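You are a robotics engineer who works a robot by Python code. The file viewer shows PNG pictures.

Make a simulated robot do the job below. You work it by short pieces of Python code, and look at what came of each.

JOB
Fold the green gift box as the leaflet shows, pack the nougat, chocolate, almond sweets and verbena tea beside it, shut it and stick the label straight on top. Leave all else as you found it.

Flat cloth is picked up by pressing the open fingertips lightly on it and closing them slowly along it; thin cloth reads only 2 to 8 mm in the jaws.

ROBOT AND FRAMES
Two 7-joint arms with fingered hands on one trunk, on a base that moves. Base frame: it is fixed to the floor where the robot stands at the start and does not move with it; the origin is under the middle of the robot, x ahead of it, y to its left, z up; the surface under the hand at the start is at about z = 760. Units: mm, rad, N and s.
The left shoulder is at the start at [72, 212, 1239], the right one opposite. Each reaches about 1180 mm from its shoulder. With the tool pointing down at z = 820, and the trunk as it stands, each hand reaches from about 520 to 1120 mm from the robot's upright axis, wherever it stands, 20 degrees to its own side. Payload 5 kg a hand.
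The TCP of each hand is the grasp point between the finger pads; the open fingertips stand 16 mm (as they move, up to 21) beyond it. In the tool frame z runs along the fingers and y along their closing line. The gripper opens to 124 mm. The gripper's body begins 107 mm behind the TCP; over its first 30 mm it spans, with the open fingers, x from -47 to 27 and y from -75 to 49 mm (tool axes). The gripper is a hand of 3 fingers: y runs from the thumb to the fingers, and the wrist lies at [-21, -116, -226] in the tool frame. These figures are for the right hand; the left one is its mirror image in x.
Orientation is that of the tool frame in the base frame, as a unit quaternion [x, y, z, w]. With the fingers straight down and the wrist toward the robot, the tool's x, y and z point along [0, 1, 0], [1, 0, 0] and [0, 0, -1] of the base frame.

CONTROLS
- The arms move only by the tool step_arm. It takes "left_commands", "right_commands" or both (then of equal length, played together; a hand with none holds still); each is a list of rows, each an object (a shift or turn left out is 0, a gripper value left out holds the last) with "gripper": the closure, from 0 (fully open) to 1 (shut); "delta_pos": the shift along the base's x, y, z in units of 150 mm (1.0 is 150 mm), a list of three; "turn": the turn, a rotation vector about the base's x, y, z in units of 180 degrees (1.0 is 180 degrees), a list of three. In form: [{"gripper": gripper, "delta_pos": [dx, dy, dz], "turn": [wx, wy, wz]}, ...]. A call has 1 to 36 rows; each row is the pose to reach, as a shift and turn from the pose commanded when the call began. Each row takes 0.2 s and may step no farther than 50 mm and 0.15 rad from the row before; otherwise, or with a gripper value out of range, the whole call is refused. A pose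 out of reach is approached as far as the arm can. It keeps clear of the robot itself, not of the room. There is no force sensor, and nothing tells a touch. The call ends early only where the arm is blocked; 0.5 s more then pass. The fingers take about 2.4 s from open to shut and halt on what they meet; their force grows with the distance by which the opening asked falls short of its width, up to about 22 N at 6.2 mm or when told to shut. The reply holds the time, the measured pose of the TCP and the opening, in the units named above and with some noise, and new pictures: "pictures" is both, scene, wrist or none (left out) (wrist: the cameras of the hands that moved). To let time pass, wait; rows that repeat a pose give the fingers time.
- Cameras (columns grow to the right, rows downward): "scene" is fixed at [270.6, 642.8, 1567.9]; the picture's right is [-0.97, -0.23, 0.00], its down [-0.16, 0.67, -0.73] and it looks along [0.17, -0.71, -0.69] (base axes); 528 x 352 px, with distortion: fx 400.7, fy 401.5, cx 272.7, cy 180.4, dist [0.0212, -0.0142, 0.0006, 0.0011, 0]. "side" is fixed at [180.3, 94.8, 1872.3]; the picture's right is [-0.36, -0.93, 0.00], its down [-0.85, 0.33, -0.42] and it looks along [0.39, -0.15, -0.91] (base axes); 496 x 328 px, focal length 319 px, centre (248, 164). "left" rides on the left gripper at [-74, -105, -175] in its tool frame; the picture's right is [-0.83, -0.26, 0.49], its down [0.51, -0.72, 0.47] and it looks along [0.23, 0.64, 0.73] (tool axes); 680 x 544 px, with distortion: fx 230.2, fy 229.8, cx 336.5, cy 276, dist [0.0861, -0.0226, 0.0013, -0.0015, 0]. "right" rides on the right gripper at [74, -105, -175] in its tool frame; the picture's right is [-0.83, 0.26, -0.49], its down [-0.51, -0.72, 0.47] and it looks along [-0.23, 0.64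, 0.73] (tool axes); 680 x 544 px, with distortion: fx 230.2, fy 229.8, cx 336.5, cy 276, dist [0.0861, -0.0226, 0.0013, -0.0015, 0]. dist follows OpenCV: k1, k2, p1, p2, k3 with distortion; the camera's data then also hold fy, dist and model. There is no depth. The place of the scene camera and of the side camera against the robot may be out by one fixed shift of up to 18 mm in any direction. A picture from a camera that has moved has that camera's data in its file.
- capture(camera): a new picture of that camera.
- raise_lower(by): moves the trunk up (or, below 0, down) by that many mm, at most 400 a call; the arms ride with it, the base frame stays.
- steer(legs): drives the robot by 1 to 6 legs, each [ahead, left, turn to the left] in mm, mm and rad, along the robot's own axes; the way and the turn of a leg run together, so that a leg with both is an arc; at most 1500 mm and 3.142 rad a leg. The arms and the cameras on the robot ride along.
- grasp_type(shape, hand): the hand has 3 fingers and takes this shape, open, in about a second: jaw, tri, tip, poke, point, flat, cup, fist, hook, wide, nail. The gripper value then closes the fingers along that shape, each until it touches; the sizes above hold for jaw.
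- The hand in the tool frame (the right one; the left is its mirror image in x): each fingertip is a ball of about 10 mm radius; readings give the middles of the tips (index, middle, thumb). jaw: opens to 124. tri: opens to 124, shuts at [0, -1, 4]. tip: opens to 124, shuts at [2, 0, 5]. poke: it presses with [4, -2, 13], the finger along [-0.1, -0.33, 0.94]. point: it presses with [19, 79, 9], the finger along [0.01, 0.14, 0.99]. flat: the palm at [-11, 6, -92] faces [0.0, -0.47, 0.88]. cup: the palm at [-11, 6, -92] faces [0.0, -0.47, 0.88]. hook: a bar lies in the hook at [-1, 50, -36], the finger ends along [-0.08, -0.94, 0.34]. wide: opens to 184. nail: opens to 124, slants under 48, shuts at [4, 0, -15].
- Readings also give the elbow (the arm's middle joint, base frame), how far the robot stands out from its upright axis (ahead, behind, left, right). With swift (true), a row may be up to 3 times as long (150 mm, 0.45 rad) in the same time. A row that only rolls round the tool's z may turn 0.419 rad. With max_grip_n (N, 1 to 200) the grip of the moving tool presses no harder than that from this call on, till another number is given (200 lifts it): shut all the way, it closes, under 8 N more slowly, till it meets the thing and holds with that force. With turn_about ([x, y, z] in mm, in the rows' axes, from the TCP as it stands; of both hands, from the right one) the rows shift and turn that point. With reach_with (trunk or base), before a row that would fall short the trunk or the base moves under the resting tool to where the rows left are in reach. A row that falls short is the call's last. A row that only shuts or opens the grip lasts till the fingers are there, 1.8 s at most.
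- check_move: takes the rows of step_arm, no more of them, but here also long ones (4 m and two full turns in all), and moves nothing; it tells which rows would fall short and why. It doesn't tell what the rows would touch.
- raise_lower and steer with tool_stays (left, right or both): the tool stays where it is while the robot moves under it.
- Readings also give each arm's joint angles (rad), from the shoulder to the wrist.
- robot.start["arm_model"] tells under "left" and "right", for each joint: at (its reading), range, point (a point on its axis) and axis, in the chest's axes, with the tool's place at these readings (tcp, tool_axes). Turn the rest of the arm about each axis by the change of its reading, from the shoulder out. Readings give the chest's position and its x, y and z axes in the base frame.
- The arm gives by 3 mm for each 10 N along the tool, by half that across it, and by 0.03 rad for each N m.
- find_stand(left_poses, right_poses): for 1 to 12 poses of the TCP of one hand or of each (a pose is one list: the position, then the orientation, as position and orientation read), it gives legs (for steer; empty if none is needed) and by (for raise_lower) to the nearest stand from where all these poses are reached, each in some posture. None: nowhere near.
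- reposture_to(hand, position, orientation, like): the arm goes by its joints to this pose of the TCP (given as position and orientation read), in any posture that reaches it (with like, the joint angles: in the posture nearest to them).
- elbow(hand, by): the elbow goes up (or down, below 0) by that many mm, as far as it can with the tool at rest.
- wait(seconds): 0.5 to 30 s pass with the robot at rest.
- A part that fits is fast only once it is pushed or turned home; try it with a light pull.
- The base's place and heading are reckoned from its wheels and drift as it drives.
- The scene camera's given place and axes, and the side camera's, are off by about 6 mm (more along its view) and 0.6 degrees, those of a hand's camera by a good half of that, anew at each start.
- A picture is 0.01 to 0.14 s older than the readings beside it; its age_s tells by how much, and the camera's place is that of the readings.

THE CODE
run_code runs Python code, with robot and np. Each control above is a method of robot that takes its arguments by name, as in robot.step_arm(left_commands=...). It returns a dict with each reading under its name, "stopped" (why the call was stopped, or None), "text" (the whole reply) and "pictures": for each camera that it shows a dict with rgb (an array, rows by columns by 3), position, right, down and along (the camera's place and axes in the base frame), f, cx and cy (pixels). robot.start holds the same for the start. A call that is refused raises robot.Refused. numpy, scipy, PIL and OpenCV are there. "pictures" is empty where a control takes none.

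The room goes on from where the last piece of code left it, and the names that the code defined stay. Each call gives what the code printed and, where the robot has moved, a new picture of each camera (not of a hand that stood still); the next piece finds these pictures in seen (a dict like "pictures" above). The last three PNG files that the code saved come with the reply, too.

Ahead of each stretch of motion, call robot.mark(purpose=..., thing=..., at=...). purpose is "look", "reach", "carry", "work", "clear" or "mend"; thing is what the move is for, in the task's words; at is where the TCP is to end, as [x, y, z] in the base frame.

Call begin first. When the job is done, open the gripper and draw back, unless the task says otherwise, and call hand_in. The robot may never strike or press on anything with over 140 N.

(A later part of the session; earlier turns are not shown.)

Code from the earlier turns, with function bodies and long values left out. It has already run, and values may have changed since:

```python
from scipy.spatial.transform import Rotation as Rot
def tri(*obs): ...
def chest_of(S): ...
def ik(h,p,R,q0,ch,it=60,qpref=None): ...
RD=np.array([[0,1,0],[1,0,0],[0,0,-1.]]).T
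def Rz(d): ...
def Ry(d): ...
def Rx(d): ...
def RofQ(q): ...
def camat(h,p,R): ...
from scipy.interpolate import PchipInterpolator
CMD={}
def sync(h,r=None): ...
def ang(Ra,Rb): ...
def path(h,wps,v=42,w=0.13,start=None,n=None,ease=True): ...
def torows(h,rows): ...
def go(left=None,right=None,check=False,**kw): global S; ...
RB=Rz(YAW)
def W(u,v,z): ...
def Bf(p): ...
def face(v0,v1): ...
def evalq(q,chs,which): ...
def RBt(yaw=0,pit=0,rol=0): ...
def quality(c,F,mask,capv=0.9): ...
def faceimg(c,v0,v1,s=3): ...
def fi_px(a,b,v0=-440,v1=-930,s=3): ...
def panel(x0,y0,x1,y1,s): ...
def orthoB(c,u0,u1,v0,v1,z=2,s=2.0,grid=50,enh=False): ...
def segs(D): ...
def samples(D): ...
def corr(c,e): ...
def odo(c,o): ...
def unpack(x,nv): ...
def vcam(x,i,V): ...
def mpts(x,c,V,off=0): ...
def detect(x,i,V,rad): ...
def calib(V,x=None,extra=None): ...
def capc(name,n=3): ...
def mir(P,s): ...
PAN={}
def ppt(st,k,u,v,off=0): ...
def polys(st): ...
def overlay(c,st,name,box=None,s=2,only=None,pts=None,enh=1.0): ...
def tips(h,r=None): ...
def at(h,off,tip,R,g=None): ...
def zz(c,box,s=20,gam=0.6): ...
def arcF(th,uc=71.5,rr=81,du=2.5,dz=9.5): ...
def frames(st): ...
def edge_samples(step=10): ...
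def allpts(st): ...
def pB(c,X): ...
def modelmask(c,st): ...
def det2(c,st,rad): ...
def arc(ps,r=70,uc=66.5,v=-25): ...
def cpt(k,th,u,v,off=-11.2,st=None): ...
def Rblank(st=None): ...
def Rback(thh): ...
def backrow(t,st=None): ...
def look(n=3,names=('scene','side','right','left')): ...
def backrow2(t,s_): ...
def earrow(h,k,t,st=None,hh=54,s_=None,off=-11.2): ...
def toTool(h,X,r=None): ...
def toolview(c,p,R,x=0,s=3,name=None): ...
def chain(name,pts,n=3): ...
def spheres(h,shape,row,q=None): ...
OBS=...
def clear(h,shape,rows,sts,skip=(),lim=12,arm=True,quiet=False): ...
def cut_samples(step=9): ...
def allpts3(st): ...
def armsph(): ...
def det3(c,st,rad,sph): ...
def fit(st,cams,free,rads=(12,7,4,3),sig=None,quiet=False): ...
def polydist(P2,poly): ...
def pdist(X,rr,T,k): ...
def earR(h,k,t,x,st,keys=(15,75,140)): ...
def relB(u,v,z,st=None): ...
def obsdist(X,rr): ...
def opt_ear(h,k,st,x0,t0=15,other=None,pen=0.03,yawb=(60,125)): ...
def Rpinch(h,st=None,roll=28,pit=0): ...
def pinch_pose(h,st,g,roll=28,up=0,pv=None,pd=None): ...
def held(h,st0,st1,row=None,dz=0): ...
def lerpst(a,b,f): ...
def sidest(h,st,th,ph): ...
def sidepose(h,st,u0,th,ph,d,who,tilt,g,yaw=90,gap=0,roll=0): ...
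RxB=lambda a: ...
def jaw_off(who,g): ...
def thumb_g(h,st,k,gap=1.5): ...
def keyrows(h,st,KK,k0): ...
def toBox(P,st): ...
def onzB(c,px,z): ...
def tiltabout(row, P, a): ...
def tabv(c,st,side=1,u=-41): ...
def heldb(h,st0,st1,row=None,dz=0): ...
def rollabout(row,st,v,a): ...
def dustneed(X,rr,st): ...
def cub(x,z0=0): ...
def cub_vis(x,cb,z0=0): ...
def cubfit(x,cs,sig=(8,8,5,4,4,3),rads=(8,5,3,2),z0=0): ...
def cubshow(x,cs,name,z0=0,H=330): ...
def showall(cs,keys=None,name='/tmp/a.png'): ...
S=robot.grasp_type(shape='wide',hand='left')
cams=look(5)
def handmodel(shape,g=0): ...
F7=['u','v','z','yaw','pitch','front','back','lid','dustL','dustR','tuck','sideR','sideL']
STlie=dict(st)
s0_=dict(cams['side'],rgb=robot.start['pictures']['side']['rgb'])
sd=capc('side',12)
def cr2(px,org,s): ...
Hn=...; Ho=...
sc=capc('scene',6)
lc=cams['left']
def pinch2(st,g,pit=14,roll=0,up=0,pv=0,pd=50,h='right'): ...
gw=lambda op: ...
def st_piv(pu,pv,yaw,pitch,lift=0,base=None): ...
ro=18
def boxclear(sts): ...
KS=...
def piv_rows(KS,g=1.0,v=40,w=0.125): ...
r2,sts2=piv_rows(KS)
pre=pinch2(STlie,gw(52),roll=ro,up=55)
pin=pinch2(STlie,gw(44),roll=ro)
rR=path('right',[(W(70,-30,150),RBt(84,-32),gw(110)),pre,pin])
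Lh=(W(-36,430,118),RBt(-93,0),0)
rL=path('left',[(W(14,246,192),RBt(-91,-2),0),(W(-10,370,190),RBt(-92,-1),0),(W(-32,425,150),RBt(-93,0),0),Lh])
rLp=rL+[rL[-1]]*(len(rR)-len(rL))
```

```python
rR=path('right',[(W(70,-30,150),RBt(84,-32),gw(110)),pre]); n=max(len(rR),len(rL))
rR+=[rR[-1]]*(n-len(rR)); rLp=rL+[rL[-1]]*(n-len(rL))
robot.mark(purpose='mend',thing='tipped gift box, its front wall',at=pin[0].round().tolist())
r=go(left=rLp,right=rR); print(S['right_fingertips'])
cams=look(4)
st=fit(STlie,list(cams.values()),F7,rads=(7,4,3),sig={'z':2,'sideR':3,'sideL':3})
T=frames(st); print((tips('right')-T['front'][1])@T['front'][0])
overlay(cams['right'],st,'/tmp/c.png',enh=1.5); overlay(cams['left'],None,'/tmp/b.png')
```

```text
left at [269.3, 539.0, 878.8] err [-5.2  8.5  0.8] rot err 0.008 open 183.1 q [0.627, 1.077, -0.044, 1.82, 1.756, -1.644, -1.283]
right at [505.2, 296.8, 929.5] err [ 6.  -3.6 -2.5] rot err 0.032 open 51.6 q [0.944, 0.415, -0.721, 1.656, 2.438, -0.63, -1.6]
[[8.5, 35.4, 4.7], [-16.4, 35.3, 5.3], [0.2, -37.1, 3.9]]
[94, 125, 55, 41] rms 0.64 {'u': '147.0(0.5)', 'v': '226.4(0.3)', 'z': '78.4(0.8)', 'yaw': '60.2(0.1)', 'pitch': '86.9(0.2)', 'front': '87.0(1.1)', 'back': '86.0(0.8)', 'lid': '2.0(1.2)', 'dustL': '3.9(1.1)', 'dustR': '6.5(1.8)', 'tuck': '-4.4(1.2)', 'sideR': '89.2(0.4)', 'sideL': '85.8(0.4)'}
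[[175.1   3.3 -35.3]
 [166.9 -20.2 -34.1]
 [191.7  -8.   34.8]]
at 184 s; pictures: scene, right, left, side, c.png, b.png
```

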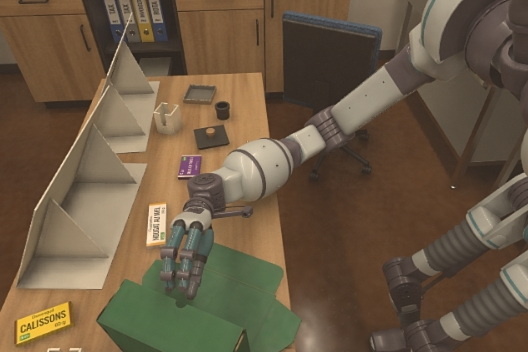

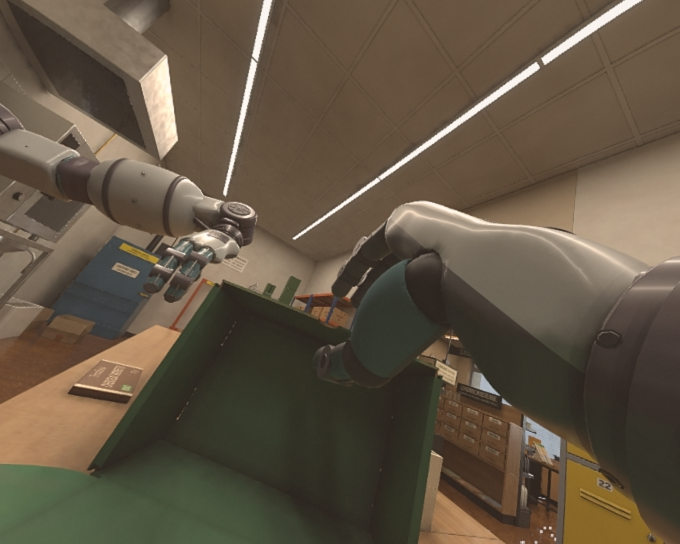

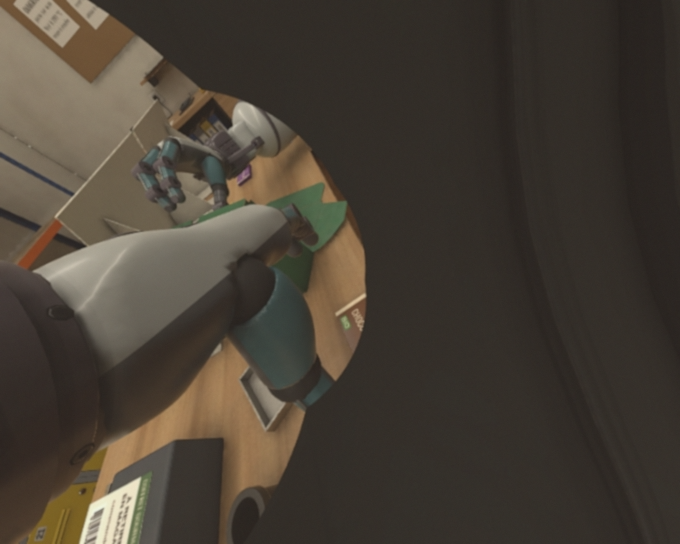

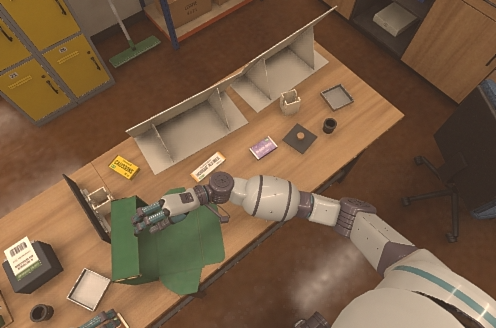

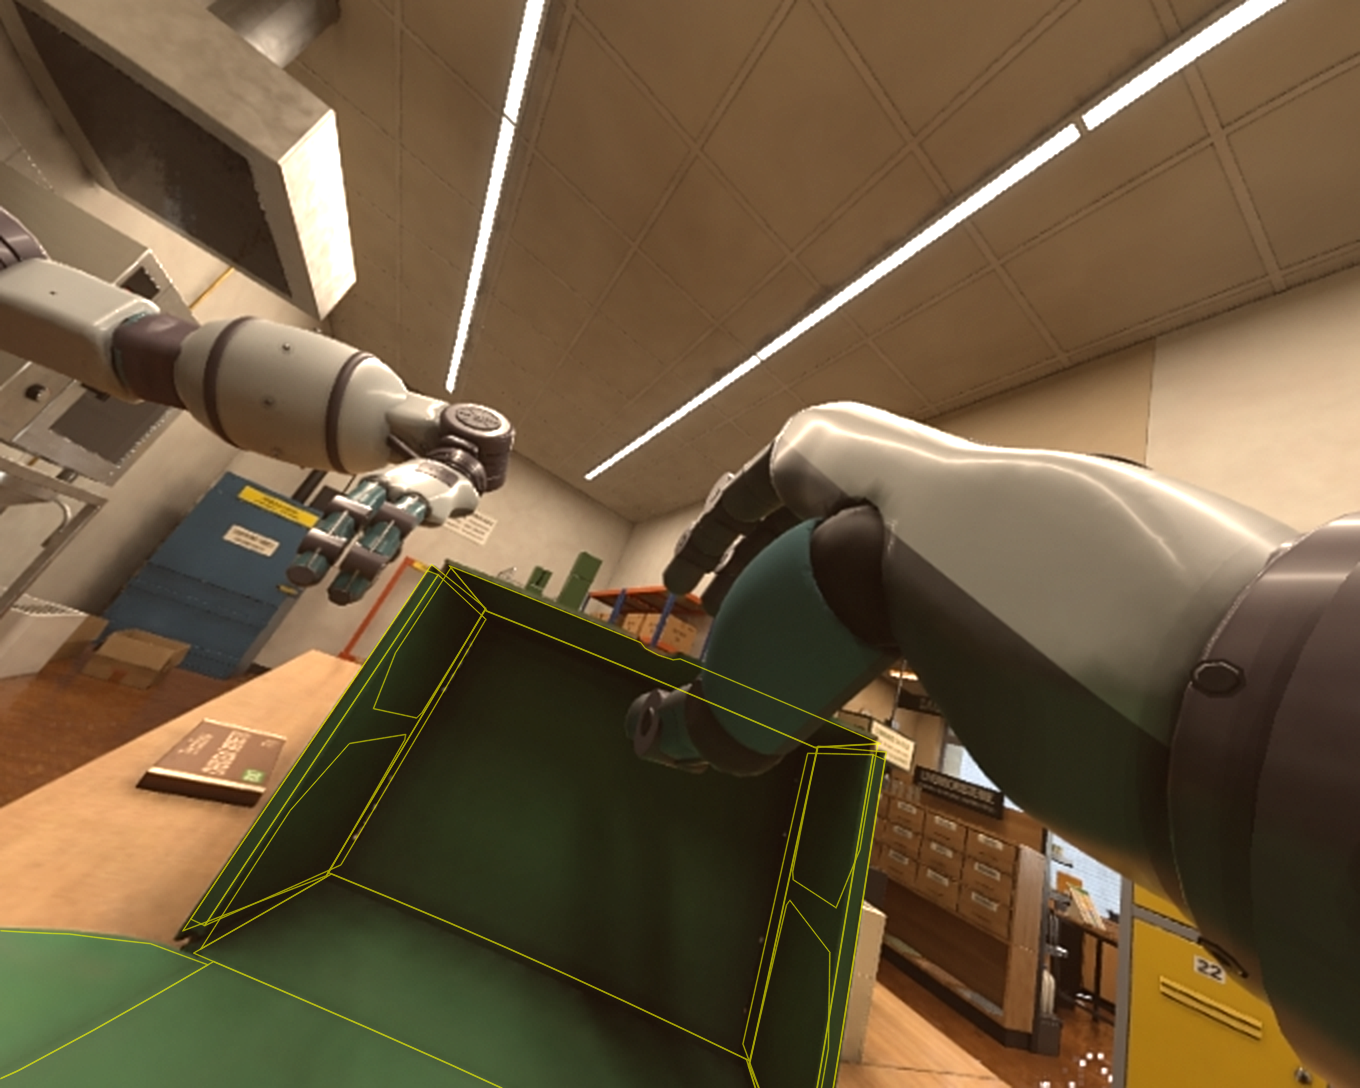

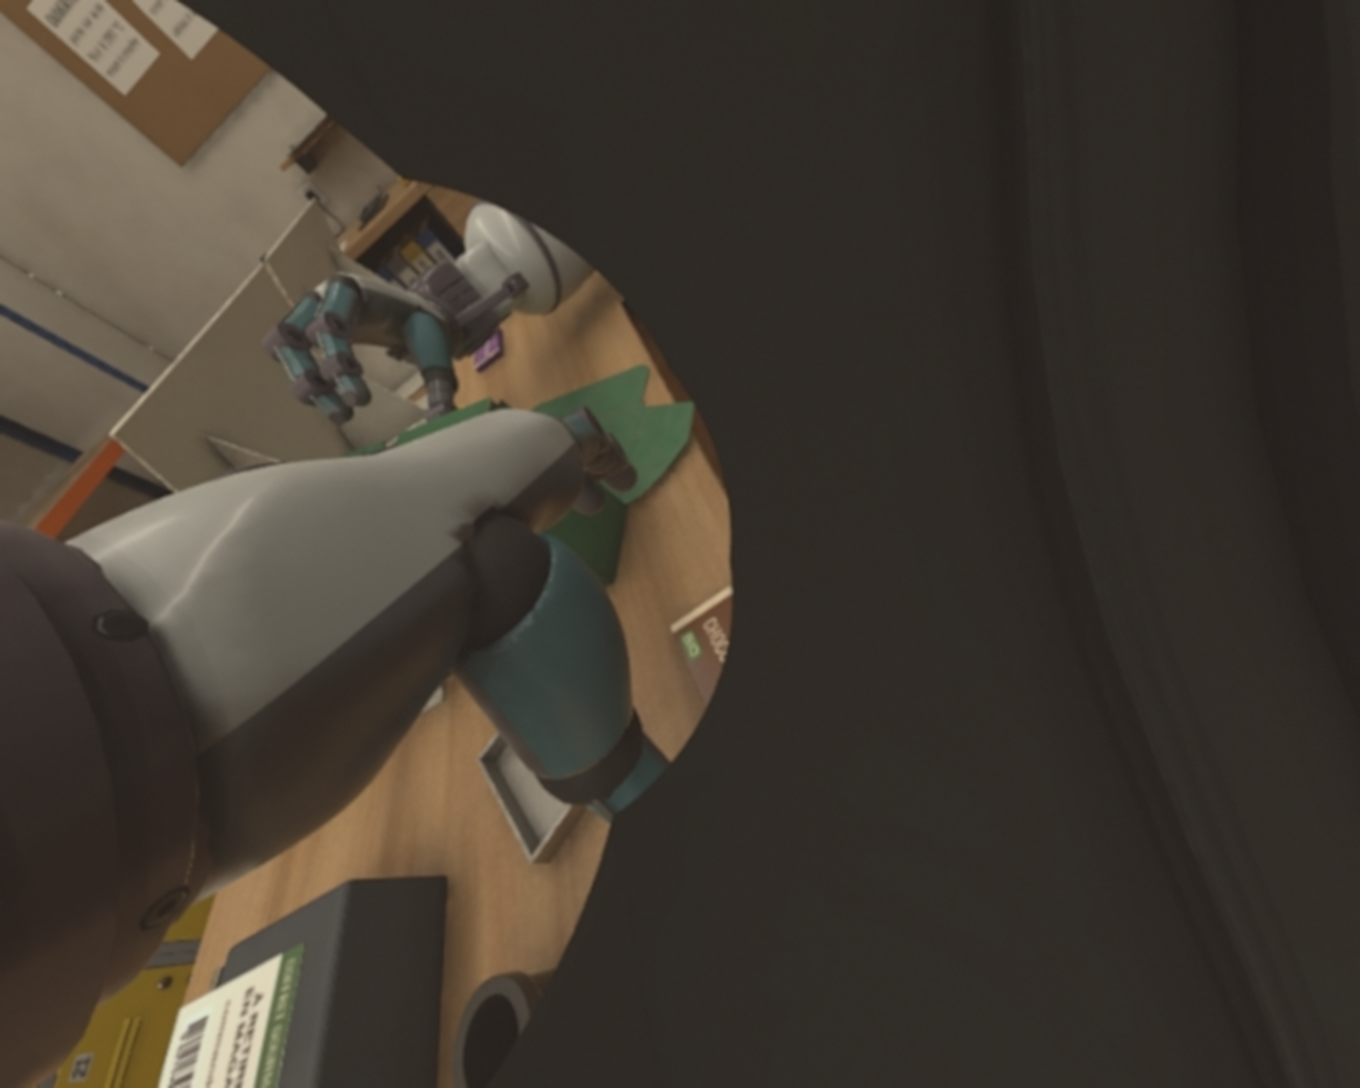

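```python
for h in('left','right'):
    g=CMD[h][2]; sync(h); CMD[h][2]=g
STlie=dict(STlie,u=147.3,v=226.2,z=77.2,pitch=86.6,front=86.5)
pin=pinch2(STlie,gw(34),roll=ro)
rR=path('right',[pin],n=3)
robot.mark(purpose='mend',thing='tipped gift box, its front wall',at=pin[0].round().tolist())
go(right=rR+[[pin[0],pin[1],1.0]]*2); print(S['right_fingertips'])
cams=look(3)
st=fit(STlie,list(cams.values()),F7,rads=(7,4,3),sig={'z':2,'sideR':3,'sideL':3})
T=frames(st); print((tips('right')-T['front'][1])@T['front'][0])
```

```text
right at [506.7, 352.4, 926.4] err [-1.8 -1.4  1.5] rot err 0.009 open 0.0 q [0.993, 0.314, -0.752, 1.555, 2.412, -0.634, -1.644]
[[7.3, 4.7, 5.5], [-15.0, 6.3, 3.4], [0.2, -12.3, 3.2]]
[95, 133, 44, 40] rms 0.68 {'u': '146.9(0.4)', 'v': '226.5(0.3)', 'z': '78.3(0.8)', 'yaw': '60.2(0.1)', 'pitch': '87.1(0.2)', 'front': '86.7(1.1)', 'back': '90.9(2.0)', 'lid': '-5.1(3.1)', 'dustL': '1.7(1.5)', 'dustR': '2.7(2.0)', 'tuck': '-2.0(1.5)', 'sideR': '88.4(0.4)', 'sideL': '85.3(0.4)'}
[[126.6   9.2  -8. ]
 [121.3 -12.5  -9.9]
 [130.6   0.6   8. ]]
at 188 s; pictures: scene, right, side
```

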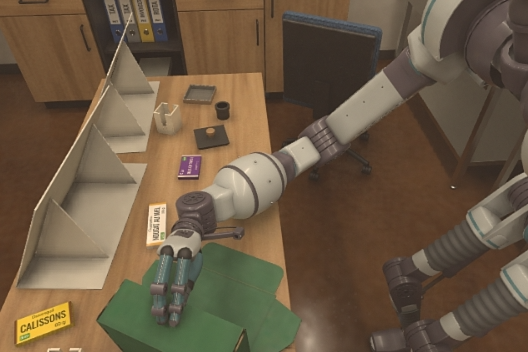

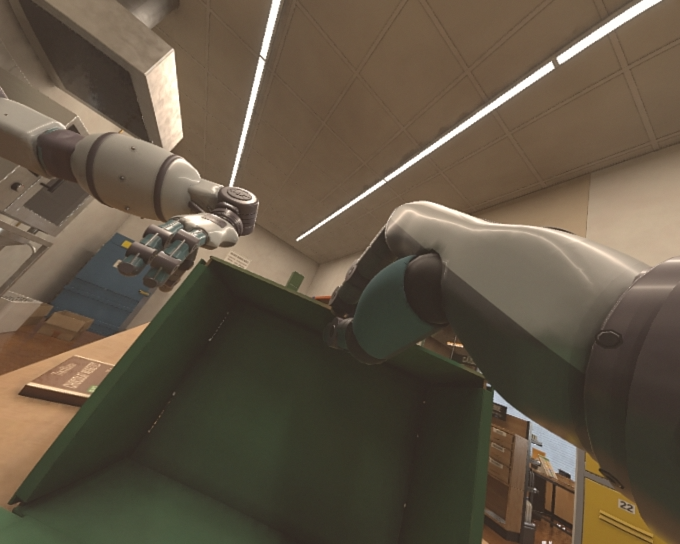

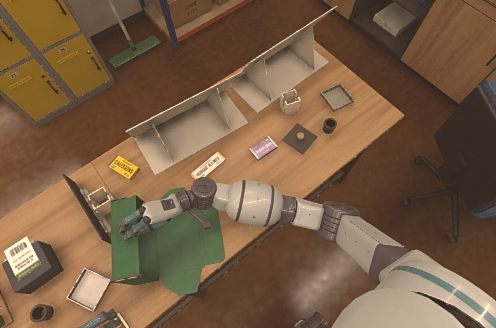

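```python
r2,sts2=piv_rows(KS)
clear('right','wide',r2,sts2,lim=35,skip=[('*','front')])
i1=[i for i,s in enumerate(sts2) if s['pitch']<48][0]+1; print(i1,len(r2))
r=go(right=r2,check=True)
if 'every row' in r['text']:
    robot.mark(purpose='mend',thing='tipped gift box, stood up again',at=r2[-1][0].round().tolist())
    go(right=r2[:i1]); print(Bf(S['right_elbow']),S['right_fingertips'])
    cams=look(3); print({k:round(sts2[i1-1][k],1) for k in('u','v','z','yaw','pitch')})
    F8=['u','v','z','yaw','pitch','roll','front','back','lid','dustL','dustR','tuck']
    st=fit(dict(sts2[i1-1],lid=-6),list(cams.values()),F8,rads=(20,14,8,4))
    overlay(cams['side'],st,'/tmp/a.png',box=(60,130,330,328),s=4); overlay(cams['scene'],st,'/tmp/c.png',box=(60,120,380,352),s=3)
```

```text
right [(31.5, 21, 'mtip', 'table'), (31.8, 0, 'mtip', 'base')]
10 22
every row is in reach
right fingertips at the last pose, as now bent (base frame): [[541.0, 198.0, 809.0], [550.0, 178.0, 803.0], [529.0, 184.0, 814.0]]
right at [501.2, 255.1, 916.5] err [-0.1 -2.7  1.4] rot err 0.004 open 0.0 q [1.618, 0.731, -1.452, 1.89, 1.522, -0.356, -0.079]
[-159.9 -510.8  326.7] [[6.9, 4.9, 5.3], [-14.5, 7.3, 4.6], [-1.1, -12.5, 2.6]]
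{'u': np.float64(71.9), 'v': np.float64(79.9), 'z': np.float64(57.4), 'yaw': np.float64(54.4), 'pitch': np.float64(45.4)}
[158, 106, 32, 36] rms 0.73 {'u': '75.8(0.2)', 'v': '75.0(0.4)', 'z': '55.0(0.5)', 'yaw': '60.3(0.2)', 'pitch': '44.3(0.2)', 'roll': '-2.6(0.2)', 'front': '85.7(0.6)', 'back': '92.0(1.7)', 'lid': '-10.4(2.8)', 'dustL': '1.9(2.1)', 'dustR': '17.7(3.8)', 'tuck': '6.8(1.6)'}
at 190 s; pictures: scene, right, side, a.png, c.png
```

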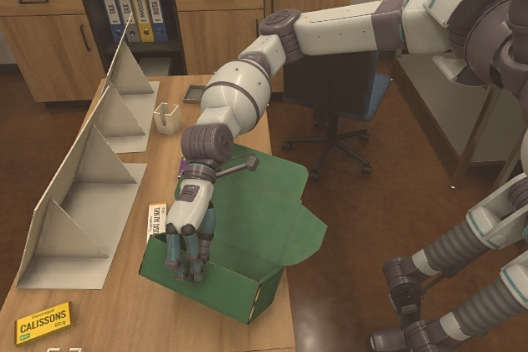

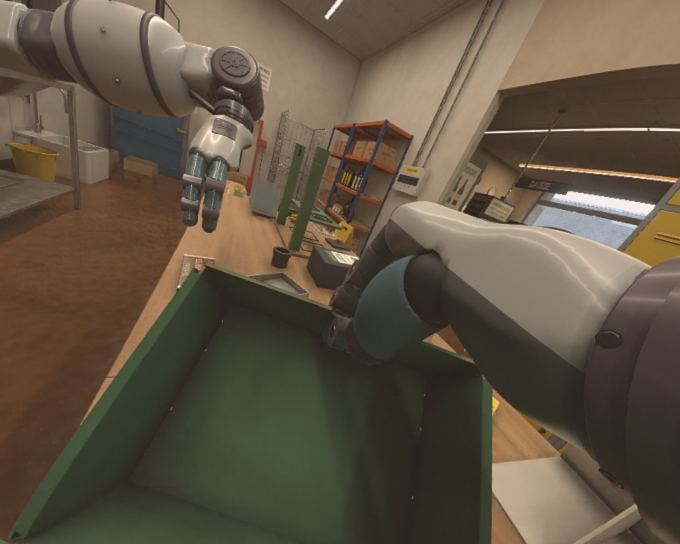

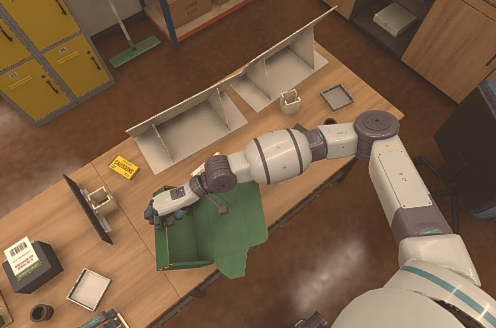

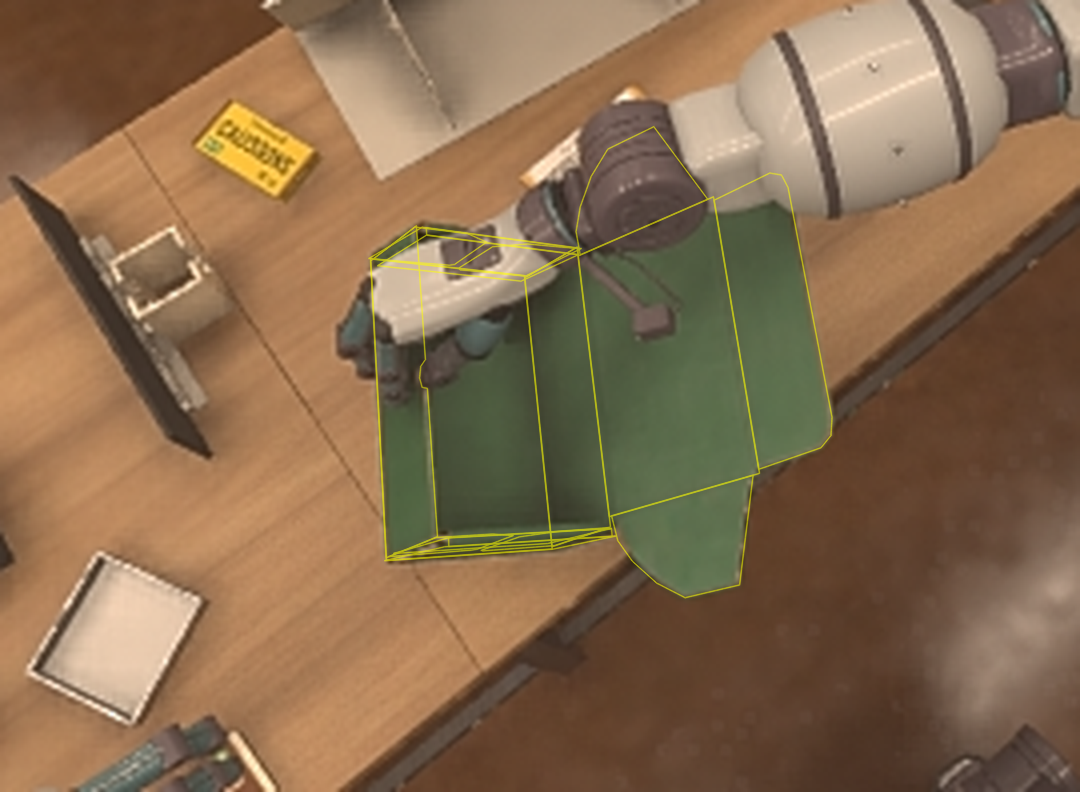

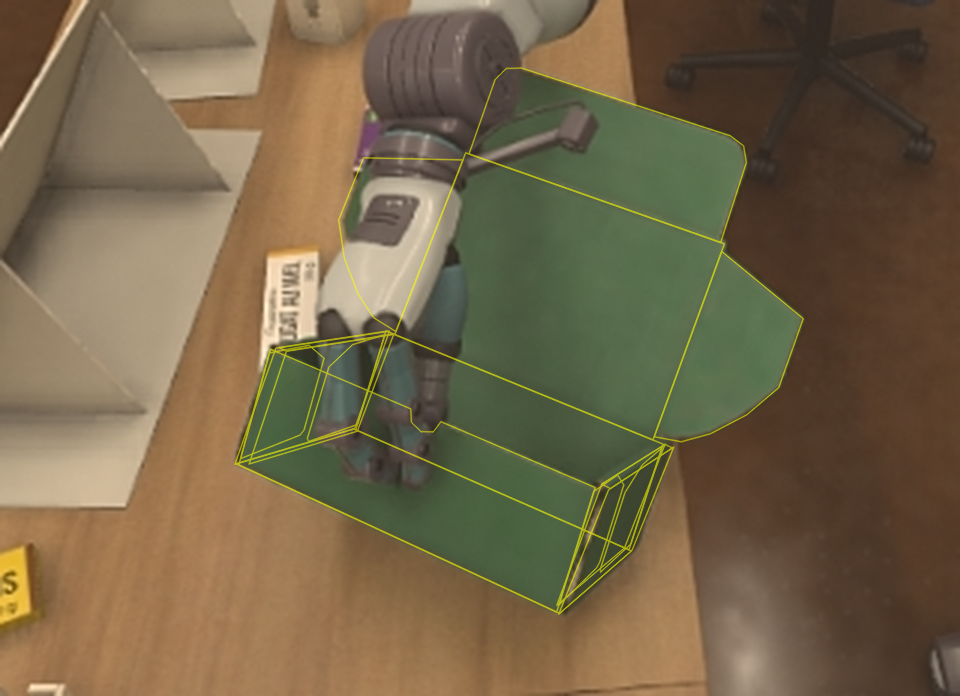

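```python
KS2=KS[:-2]+[(-38,24,10,2,1),(-59,28,-4,0,0.5)]
r3,sts3=piv_rows(KS2); j=int(np.argmin([abs(s['pitch']-sts2[i1-1]['pitch']) for s in sts3])); print(j,len(r3),np.linalg.norm(r3[j+1][0]-CMD['right'][0]),ang(r3[j+1][1],CMD['right'][1]))
rows=r3[j+1:]
if ang(rows[0][1],CMD['right'][1])>0.147 or np.linalg.norm(rows[0][0]-CMD['right'][0])>49: rows=r3[j:]
clear('right','wide',rows,[dict(s,yaw=s['yaw']+4) for s in sts3[-len(rows):]],lim=35,skip=[('*','front')])
r=go(right=rows,check=True)
if 'every row' in r['text']:
    robot.mark(purpose='mend',thing='tipped gift box, stood up again',at=rows[-1][0].round().tolist())
    go(right=rows); print(Bf(S['right_elbow']),S['right_fingertips'])
    cams=look(3)
    st=fit(dict(sts3[-1],yaw=1,lid=-3,back=86,z=0,pitch=0),list(cams.values()),F8,rads=(20,14,8,4)); st=fit(st,list(cams.values()),F8+['sideL','sideR'],rads=(7,4,3))
    overlay(cams['right'],st,'/tmp/a.png',enh=1.4); overlay(cams['scene'],st,'/tmp/c.png',box=(130,130,350,352),s=4)
```

```text
9 22 17.50987774761053 0.15468637597521034
right [(-10.6, 5, 'forearm', 'tuck'), (31.4, 10, 'mtip', 'base'), (32.0, 12, 'mtip', 'table')]
every row is in reach
right fingertips at the last pose, as now bent (base frame): [[544.0, 195.0, 810.0], [551.0, 175.0, 803.0], [530.0, 181.0, 814.0]]
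STOPPED stopped in row 8 (right hand): the arm was blocked; the commanded pose is now the measured one
time: 192.4
left_position: [275.5, 537.9, 874.7]
left_orientation: [0.99, 0.142, -0.004, 0.001]
left_opening: 183.1
left_shape: wide
left_fingertips: [[-7.8, 101.1, -19.6], [15.4, 101.5, -18.0], [-0.8, -103.2, -20.7]]
left_joint angles: [0.627, 1.079, -0.038, 1.824, 1.758, -1.644, -1.281]
left_elbow: [-170.8, 582.1, 1014.5]
right_position: [536.3, 290.3, 862.8]
right_orientation: [0.233, 0.959, 0.018, -0.163]
right_opening: 0.0
right_shape: wide
right_fingertips: [[6.9, 4.9, 5.3], [-16.4, 12.4, 6.6], [-0.4, -11.5, 2.9]]
right_joint angles: [1.766, 0.51, -1.531, 1.688, 1.307, -0.827, 0.541]
right_elbow: [511.2, -284.4, 1114.0]
right joints allow a turn about the tool's z of: [2.793, -2.967]
trunk travel left (down, up): [-433.0, 130.0]
robot x, y, heading: [-92.4, -60.9, 0.342]
stands out: [791.0, 260.0, 719.0, 492.0]
chest position: [-32.6, -41.1, 1245.6]
chest axes: [[0.8341, 0.2977, -0.4643], [-0.3356, 0.942, 0.0011], [0.4377, 0.1549, 0.8857]]
stopped in row 8 (right hand): the arm was blocked; the commanded pose is now the measured one
[ -89.3 -416.9  354. ] [[6.9, 4.9, 5.3], [-16.4, 12.4, 6.6], [-0.4, -11.5, 2.9]]
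[14, 32, 0, 18] rms 0.86 {'u': '19.1(1.6)', 'v': '21.9(1.9)', 'z': '3.5(3.1)', 'yaw': '0.8(0.4)', 'pitch': '-5.1(2.2)', 'roll': '-0.1(1.3)', 'front': '74.8(1.7)', 'back': '76.7(2.4)', 'lid': '-2.1(1.4)', 'dustL': '-1.4(1.2)', 'dustR': '9.7(10.0)', 'tuck': '9.8(2.2)'}
[22, 34, 1, 11] rms 0.82 {'u': '11.9(1.3)', 'v': '14.0(1.4)', 'z': '9.4(1.8)', 'yaw': '-0.6(0.5)', 'pitch': '-12.6(1.3)', 'roll': '-3.9(0.9)', 'front': '74.5(1.5)', 'back': '72.4(1.8)', 'lid': '-6.1(1.4)', 'dustL': '-2.9(1.3)', 'dustR': '9.7(10.0)', 'tuck': '14.1(1.9)', 'sideL': '81.1(1.2)', 'sideR': '91.3(1.0)'}
at 193 s; pictures: scene, right, side, a.png, c.png
```

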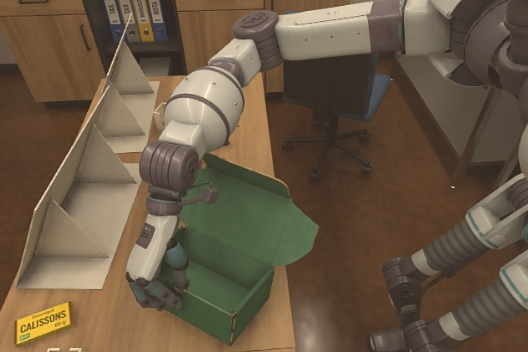

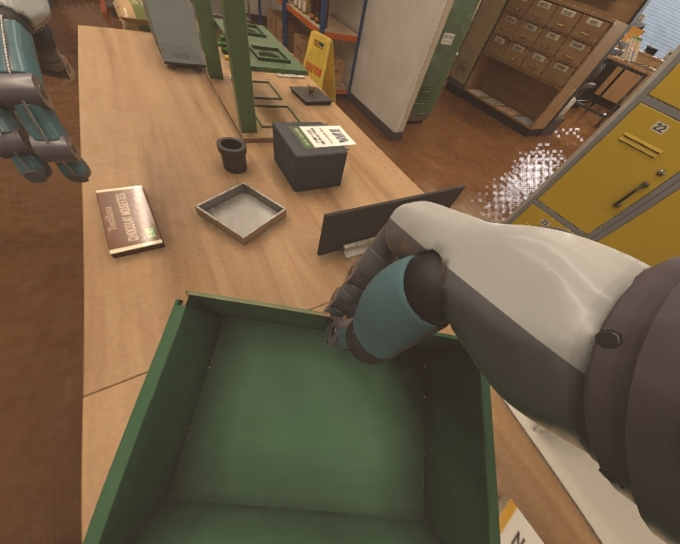

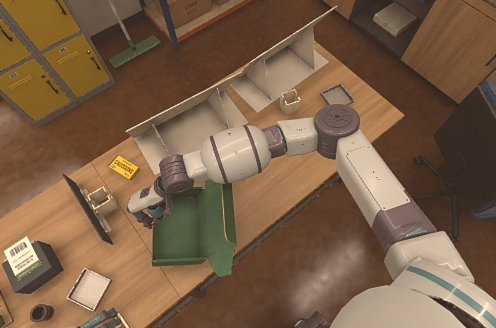

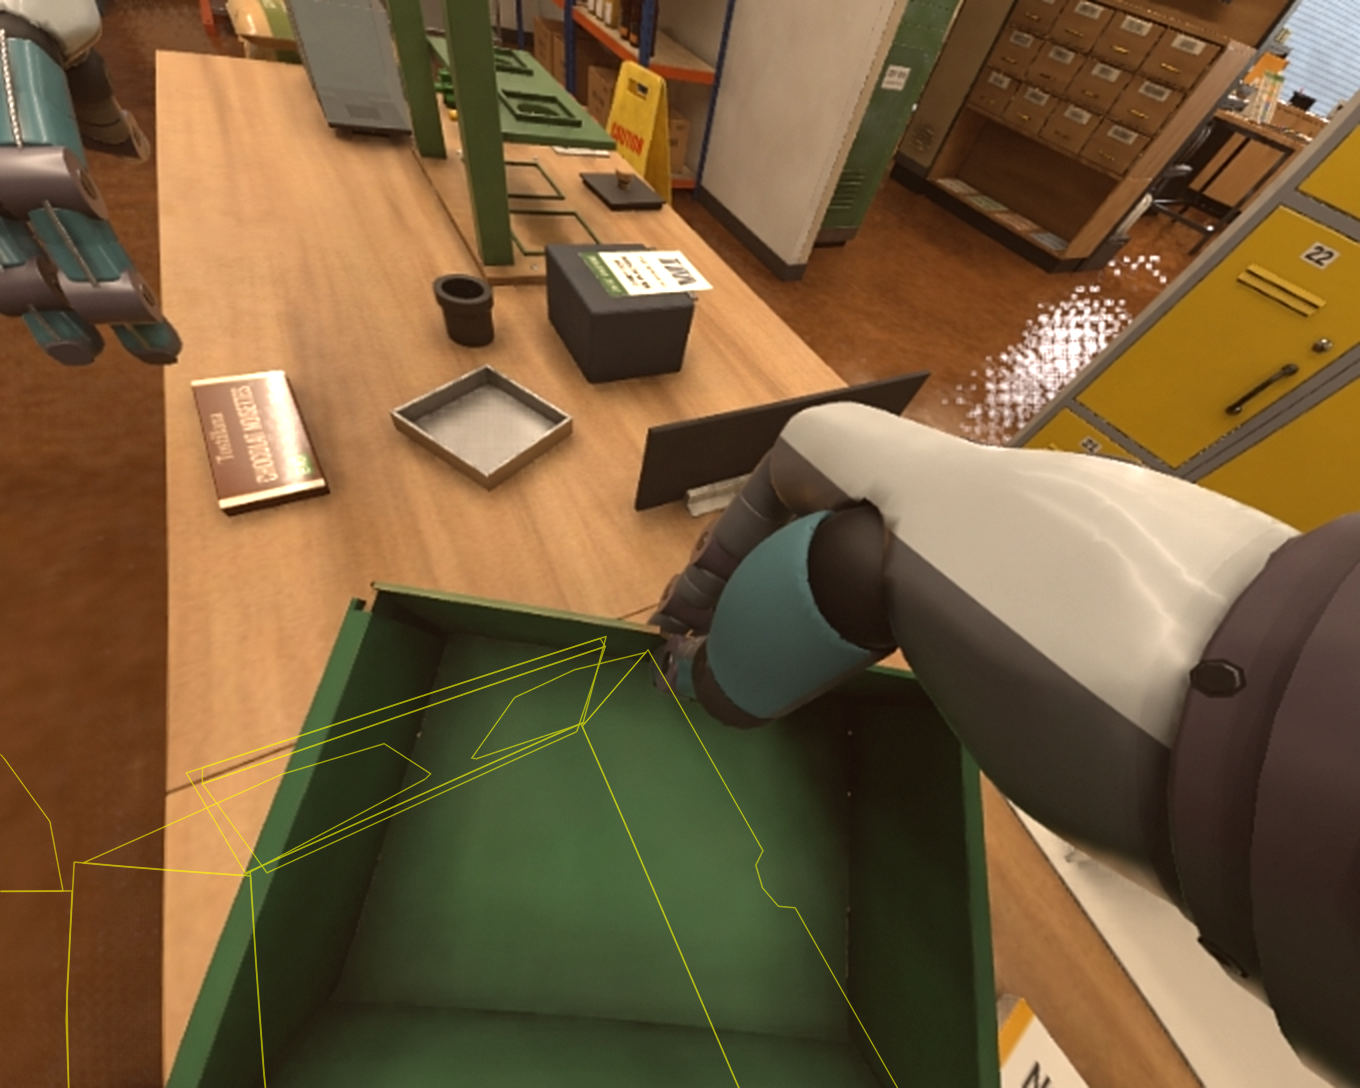

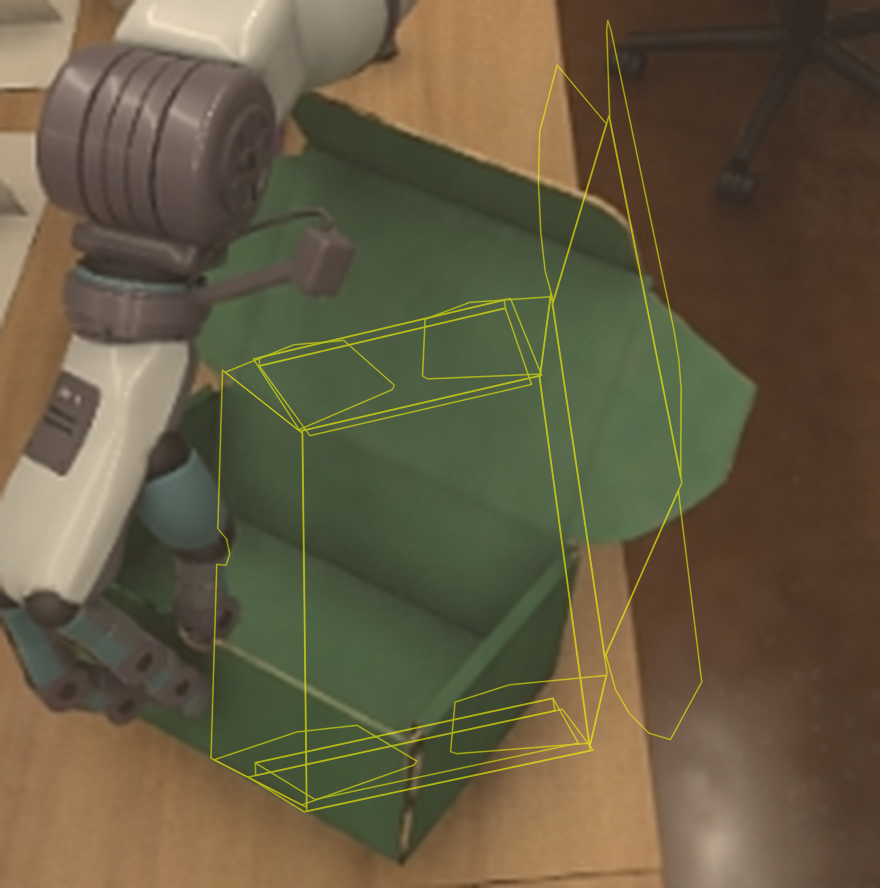

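```python
print(Bf(S['right_position']),tips('right'))
R=RofQ(S['right_orientation']); print(Rot.from_matrix(RB.T@R@RD.T).as_euler('ZXY',degrees=True))
def init_from_pinch(yaw,pitch,**kw):
    s=dict(STlie,yaw=yaw,pitch=pitch,u=0,v=0,z=0,roll=0,**kw); P=ppt(s,'front',126.5,0); d=tips('right').mean(0)-P; s.update(u=d[0],v=d[1],z=d[2]); return s
s0=init_from_pinch(66,14,lid=-25,tuck=40,back=87); print({k:round(s0[k],1) for k in('u','v','z')})
st=fit(s0,list(cams.values()),F8,rads=(20,14,8,4),sig={'tuck':25,'lid':25}); st=fit(st,list(cams.values()),F8+['sideL','sideR'],rads=(10,7,4,3),sig={'tuck':25,'lid':25})
overlay(cams['right'],st,'/tmp/a.png',enh=1.4); overlay(cams['scene'],st,'/tmp/c.png',box=(110,60,350,352),s=4); overlay(cams['side'],st,'/tmp/b.png',box=(100,100,330,328),s=5)
```

```text
[129.  115.4 102.8] [[126.8 124.6  99.8]
 [146.9 113.8  90.8]
 [120.2 107.8 100.4]]
[42.5 18.7  2.5]
{'u': np.float64(104.8), 'v': np.float64(55.9), 'z': np.float64(28.2)}
[104, 116, 47, 30] rms 0.77 {'u': '91.3(0.3)', 'v': '68.5(0.4)', 'z': '29.4(0.3)', 'yaw': '55.7(0.2)', 'pitch': '18.8(0.3)', 'roll': '-1.9(0.2)', 'front': '86.2(0.5)', 'back': '80.1(0.9)', 'lid': '-8.7(1.5)', 'dustL': '10.7(1.4)', 'dustR': '4.3(1.3)', 'tuck': '36.0(0.9)'}
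[106, 117, 46, 41] rms 0.68 {'u': '91.2(0.3)', 'v': '67.5(0.4)', 'z': '25.0(0.5)', 'yaw': '54.9(0.2)', 'pitch': '18.9(0.3)', 'roll': '-0.6(0.2)', 'front': '86.1(0.5)', 'back': '82.6(0.9)', 'lid': '-12.5(1.5)', 'dustL': '5.2(1.2)', 'dustR': '6.5(1.1)', 'tuck': '37.7(0.8)', 'sideL': '83.7(0.3)', 'sideR': '89.4(0.4)'}
at 193 s; pictures: a.png, c.png, b.png
```

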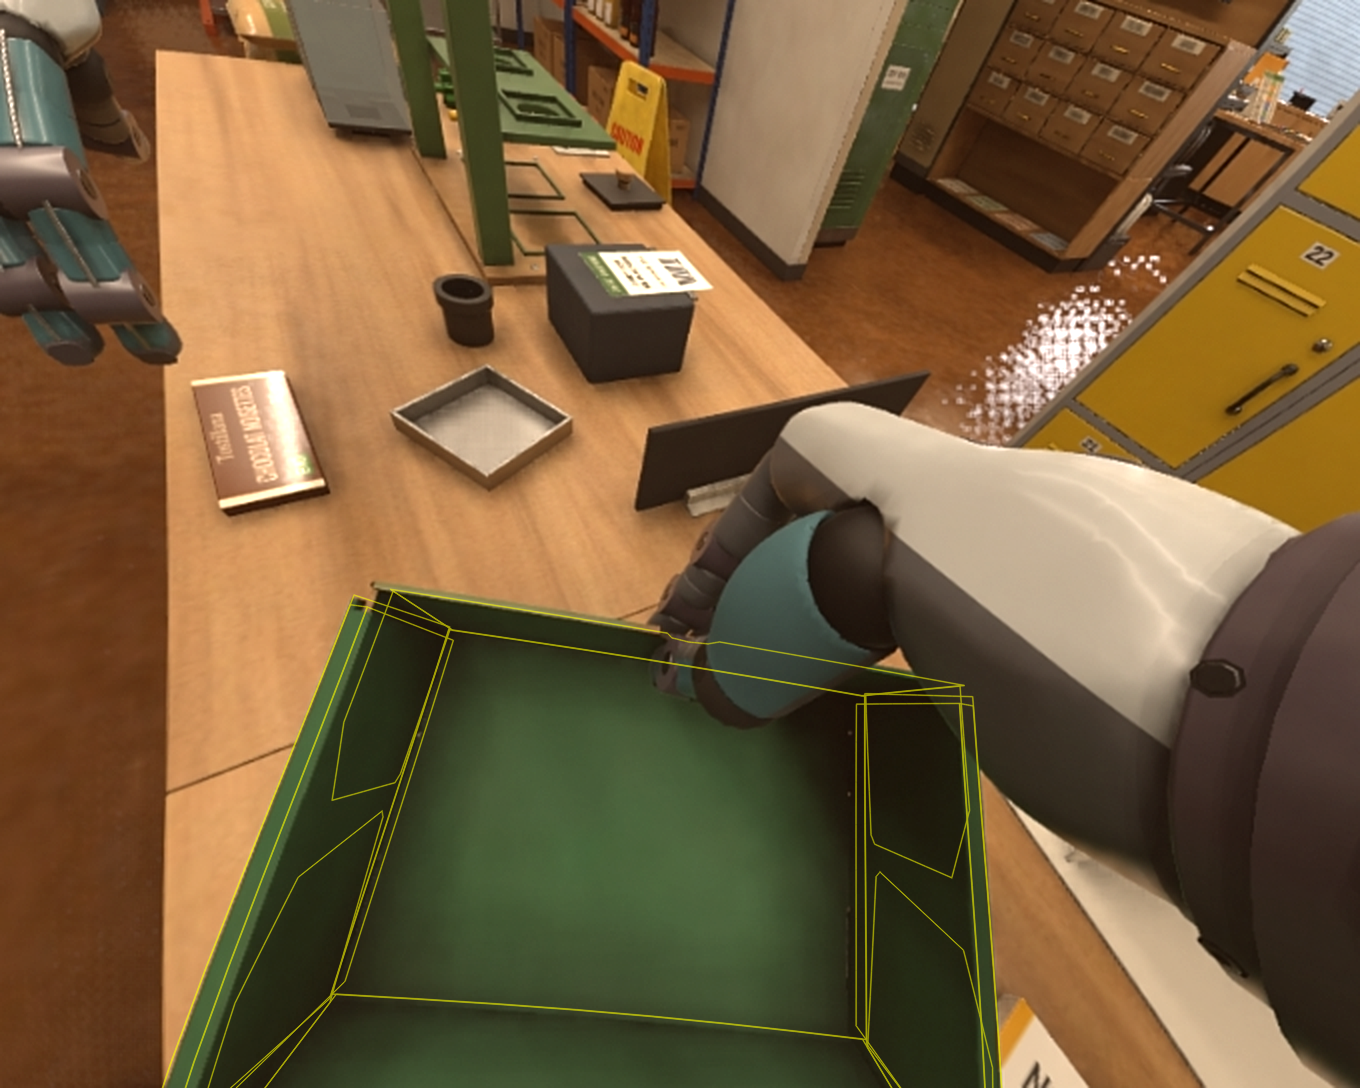

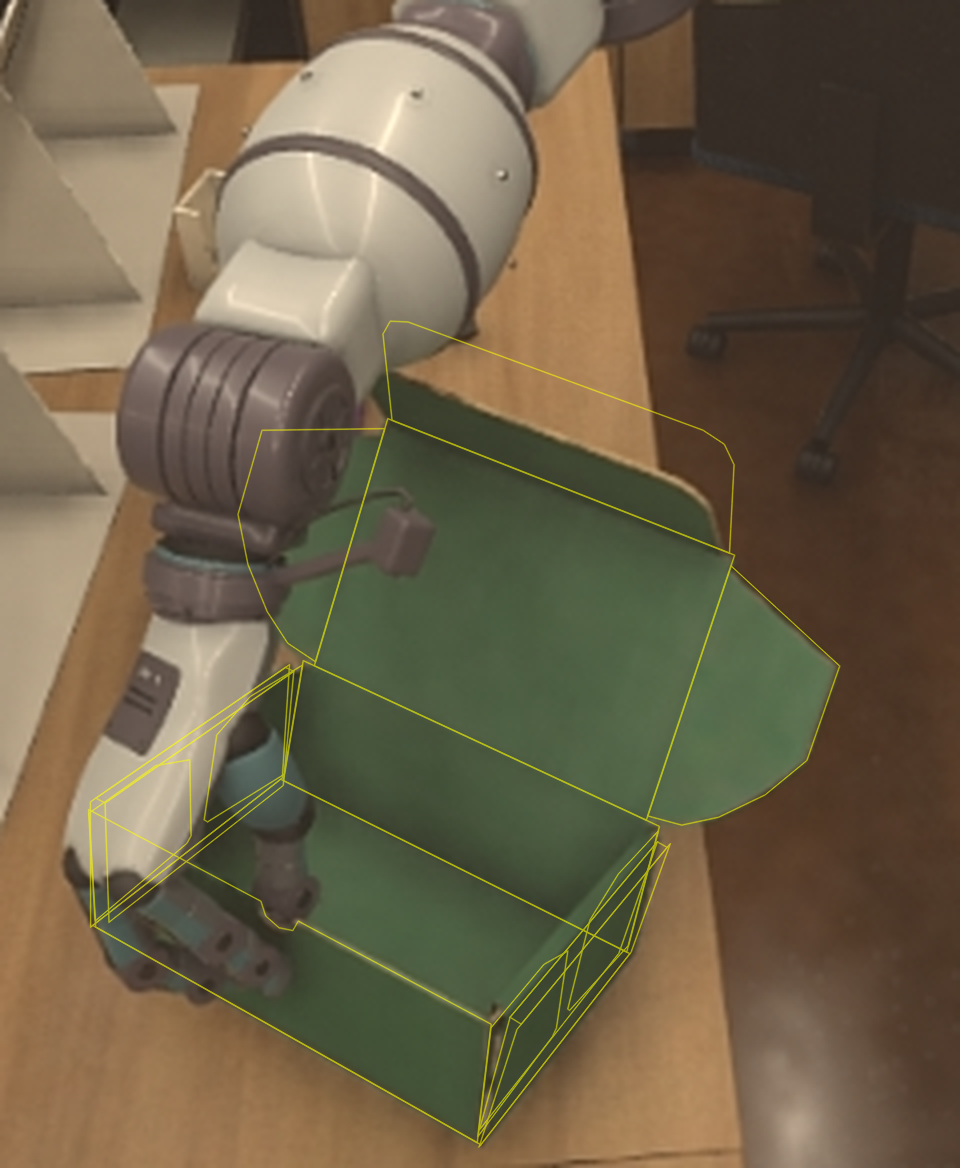

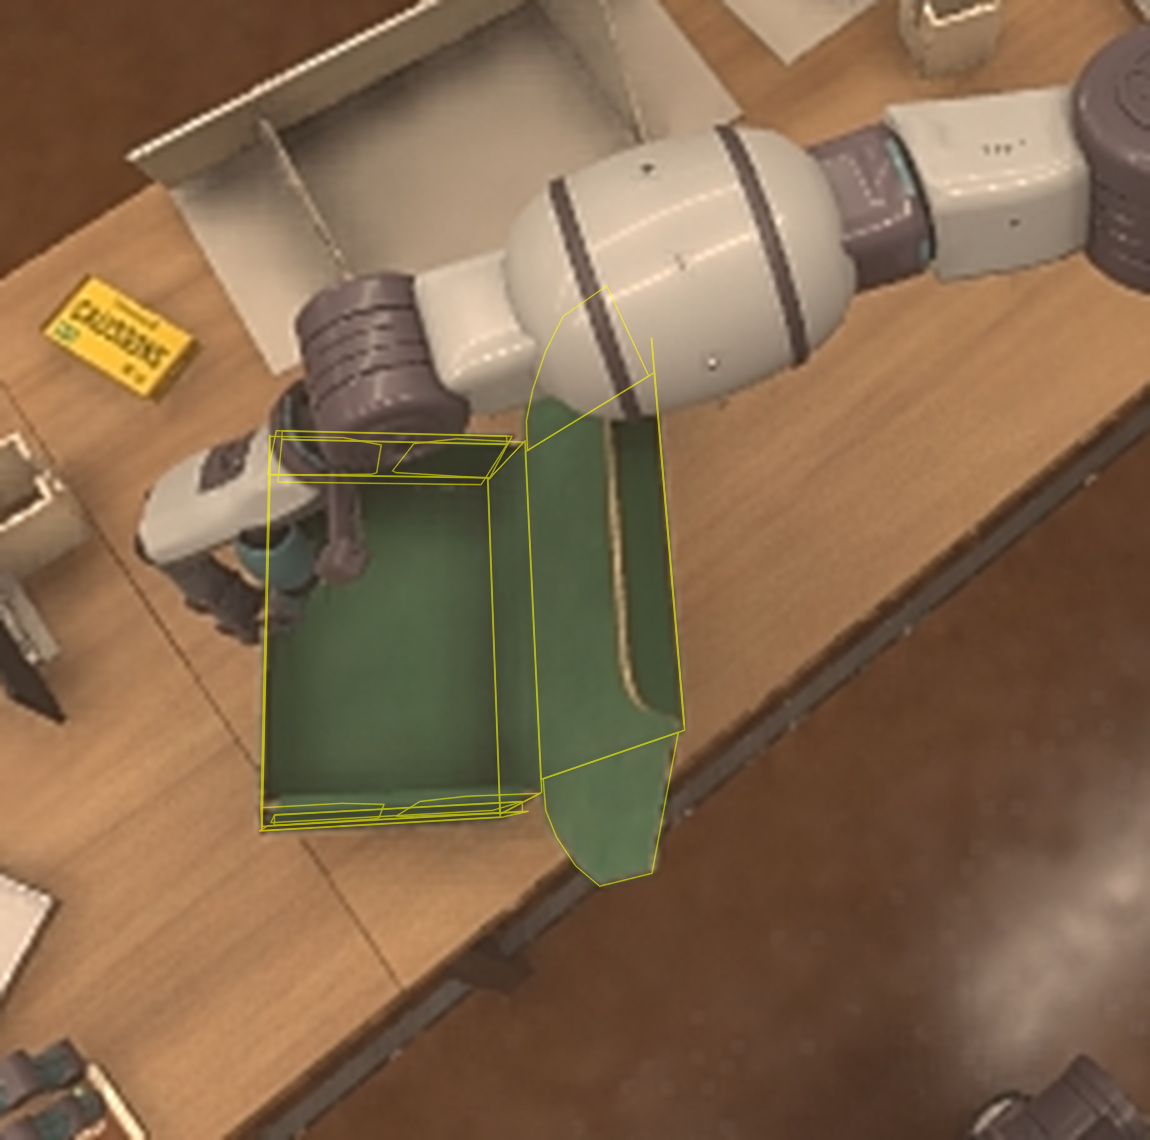

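```python
robot.mark(purpose='mend',thing='forearm off the tuck flap of the gift box',at=S['right_position'])
S=robot.elbow(hand='right',by=170); print(S['stopped'],Bf(S['right_elbow']),S['right_joint angles'],S['right_position'],CMD['right'][0],S['right_fingertips'],S['robot x, y, heading'])
cams=look(3)
st=fit(dict(st,tuck=30,lid=-6),list(cams.values()),F8,rads=(20,14,8,4),sig={'tuck':25,'lid':25}); st=fit(st,list(cams.values()),F8+['sideL','sideR'],rads=(10,7,4,3),sig={'tuck':25,'lid':25})
overlay(cams['scene'],st,'/tmp/c.png',box=(110,60,350,352),s=4); overlay(cams['side'],st,'/tmp/b.png',box=(100,100,330,328),s=5)
```

```text
None [ -58.4 -376.   526.2] [2.187, 0.403, -2.114, 1.676, 1.621, -0.412, 0.602] [533.3, 290.2, 865.1] [536.3 290.3 862.8] [[6.9, 4.9, 5.3], [-16.3, 11.3, 5.4], [-0.4, -11.5, 2.9]] [-88.0, -65.3, 0.346]
[131, 102, 49, 38] rms 0.86 {'u': '88.0(0.3)', 'v': '66.6(0.4)', 'z': '24.7(0.3)', 'yaw': '52.5(0.2)', 'pitch': '18.1(0.3)', 'roll': '-1.7(0.2)', 'front': '84.1(0.5)', 'back': '83.4(0.9)', 'lid': '-2.7(1.4)', 'dustL': '3.8(1.1)', 'dustR': '10.5(1.1)', 'tuck': '38.9(0.6)'}
[134, 136, 47, 39] rms 0.77 {'u': '85.6(0.3)', 'v': '68.1(0.5)', 'z': '24.1(0.6)', 'yaw': '52.5(0.2)', 'pitch': '17.2(0.3)', 'roll': '-1.1(0.2)', 'front': '85.1(0.6)', 'back': '81.8(0.9)', 'lid': '-1.4(1.4)', 'dustL': '5.1(1.1)', 'dustR': '12.1(1.1)', 'tuck': '38.9(0.7)', 'sideL': '85.6(0.3)', 'sideR': '86.5(0.4)'}
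at 194 s; pictures: scene, side, c.png, b.png
```

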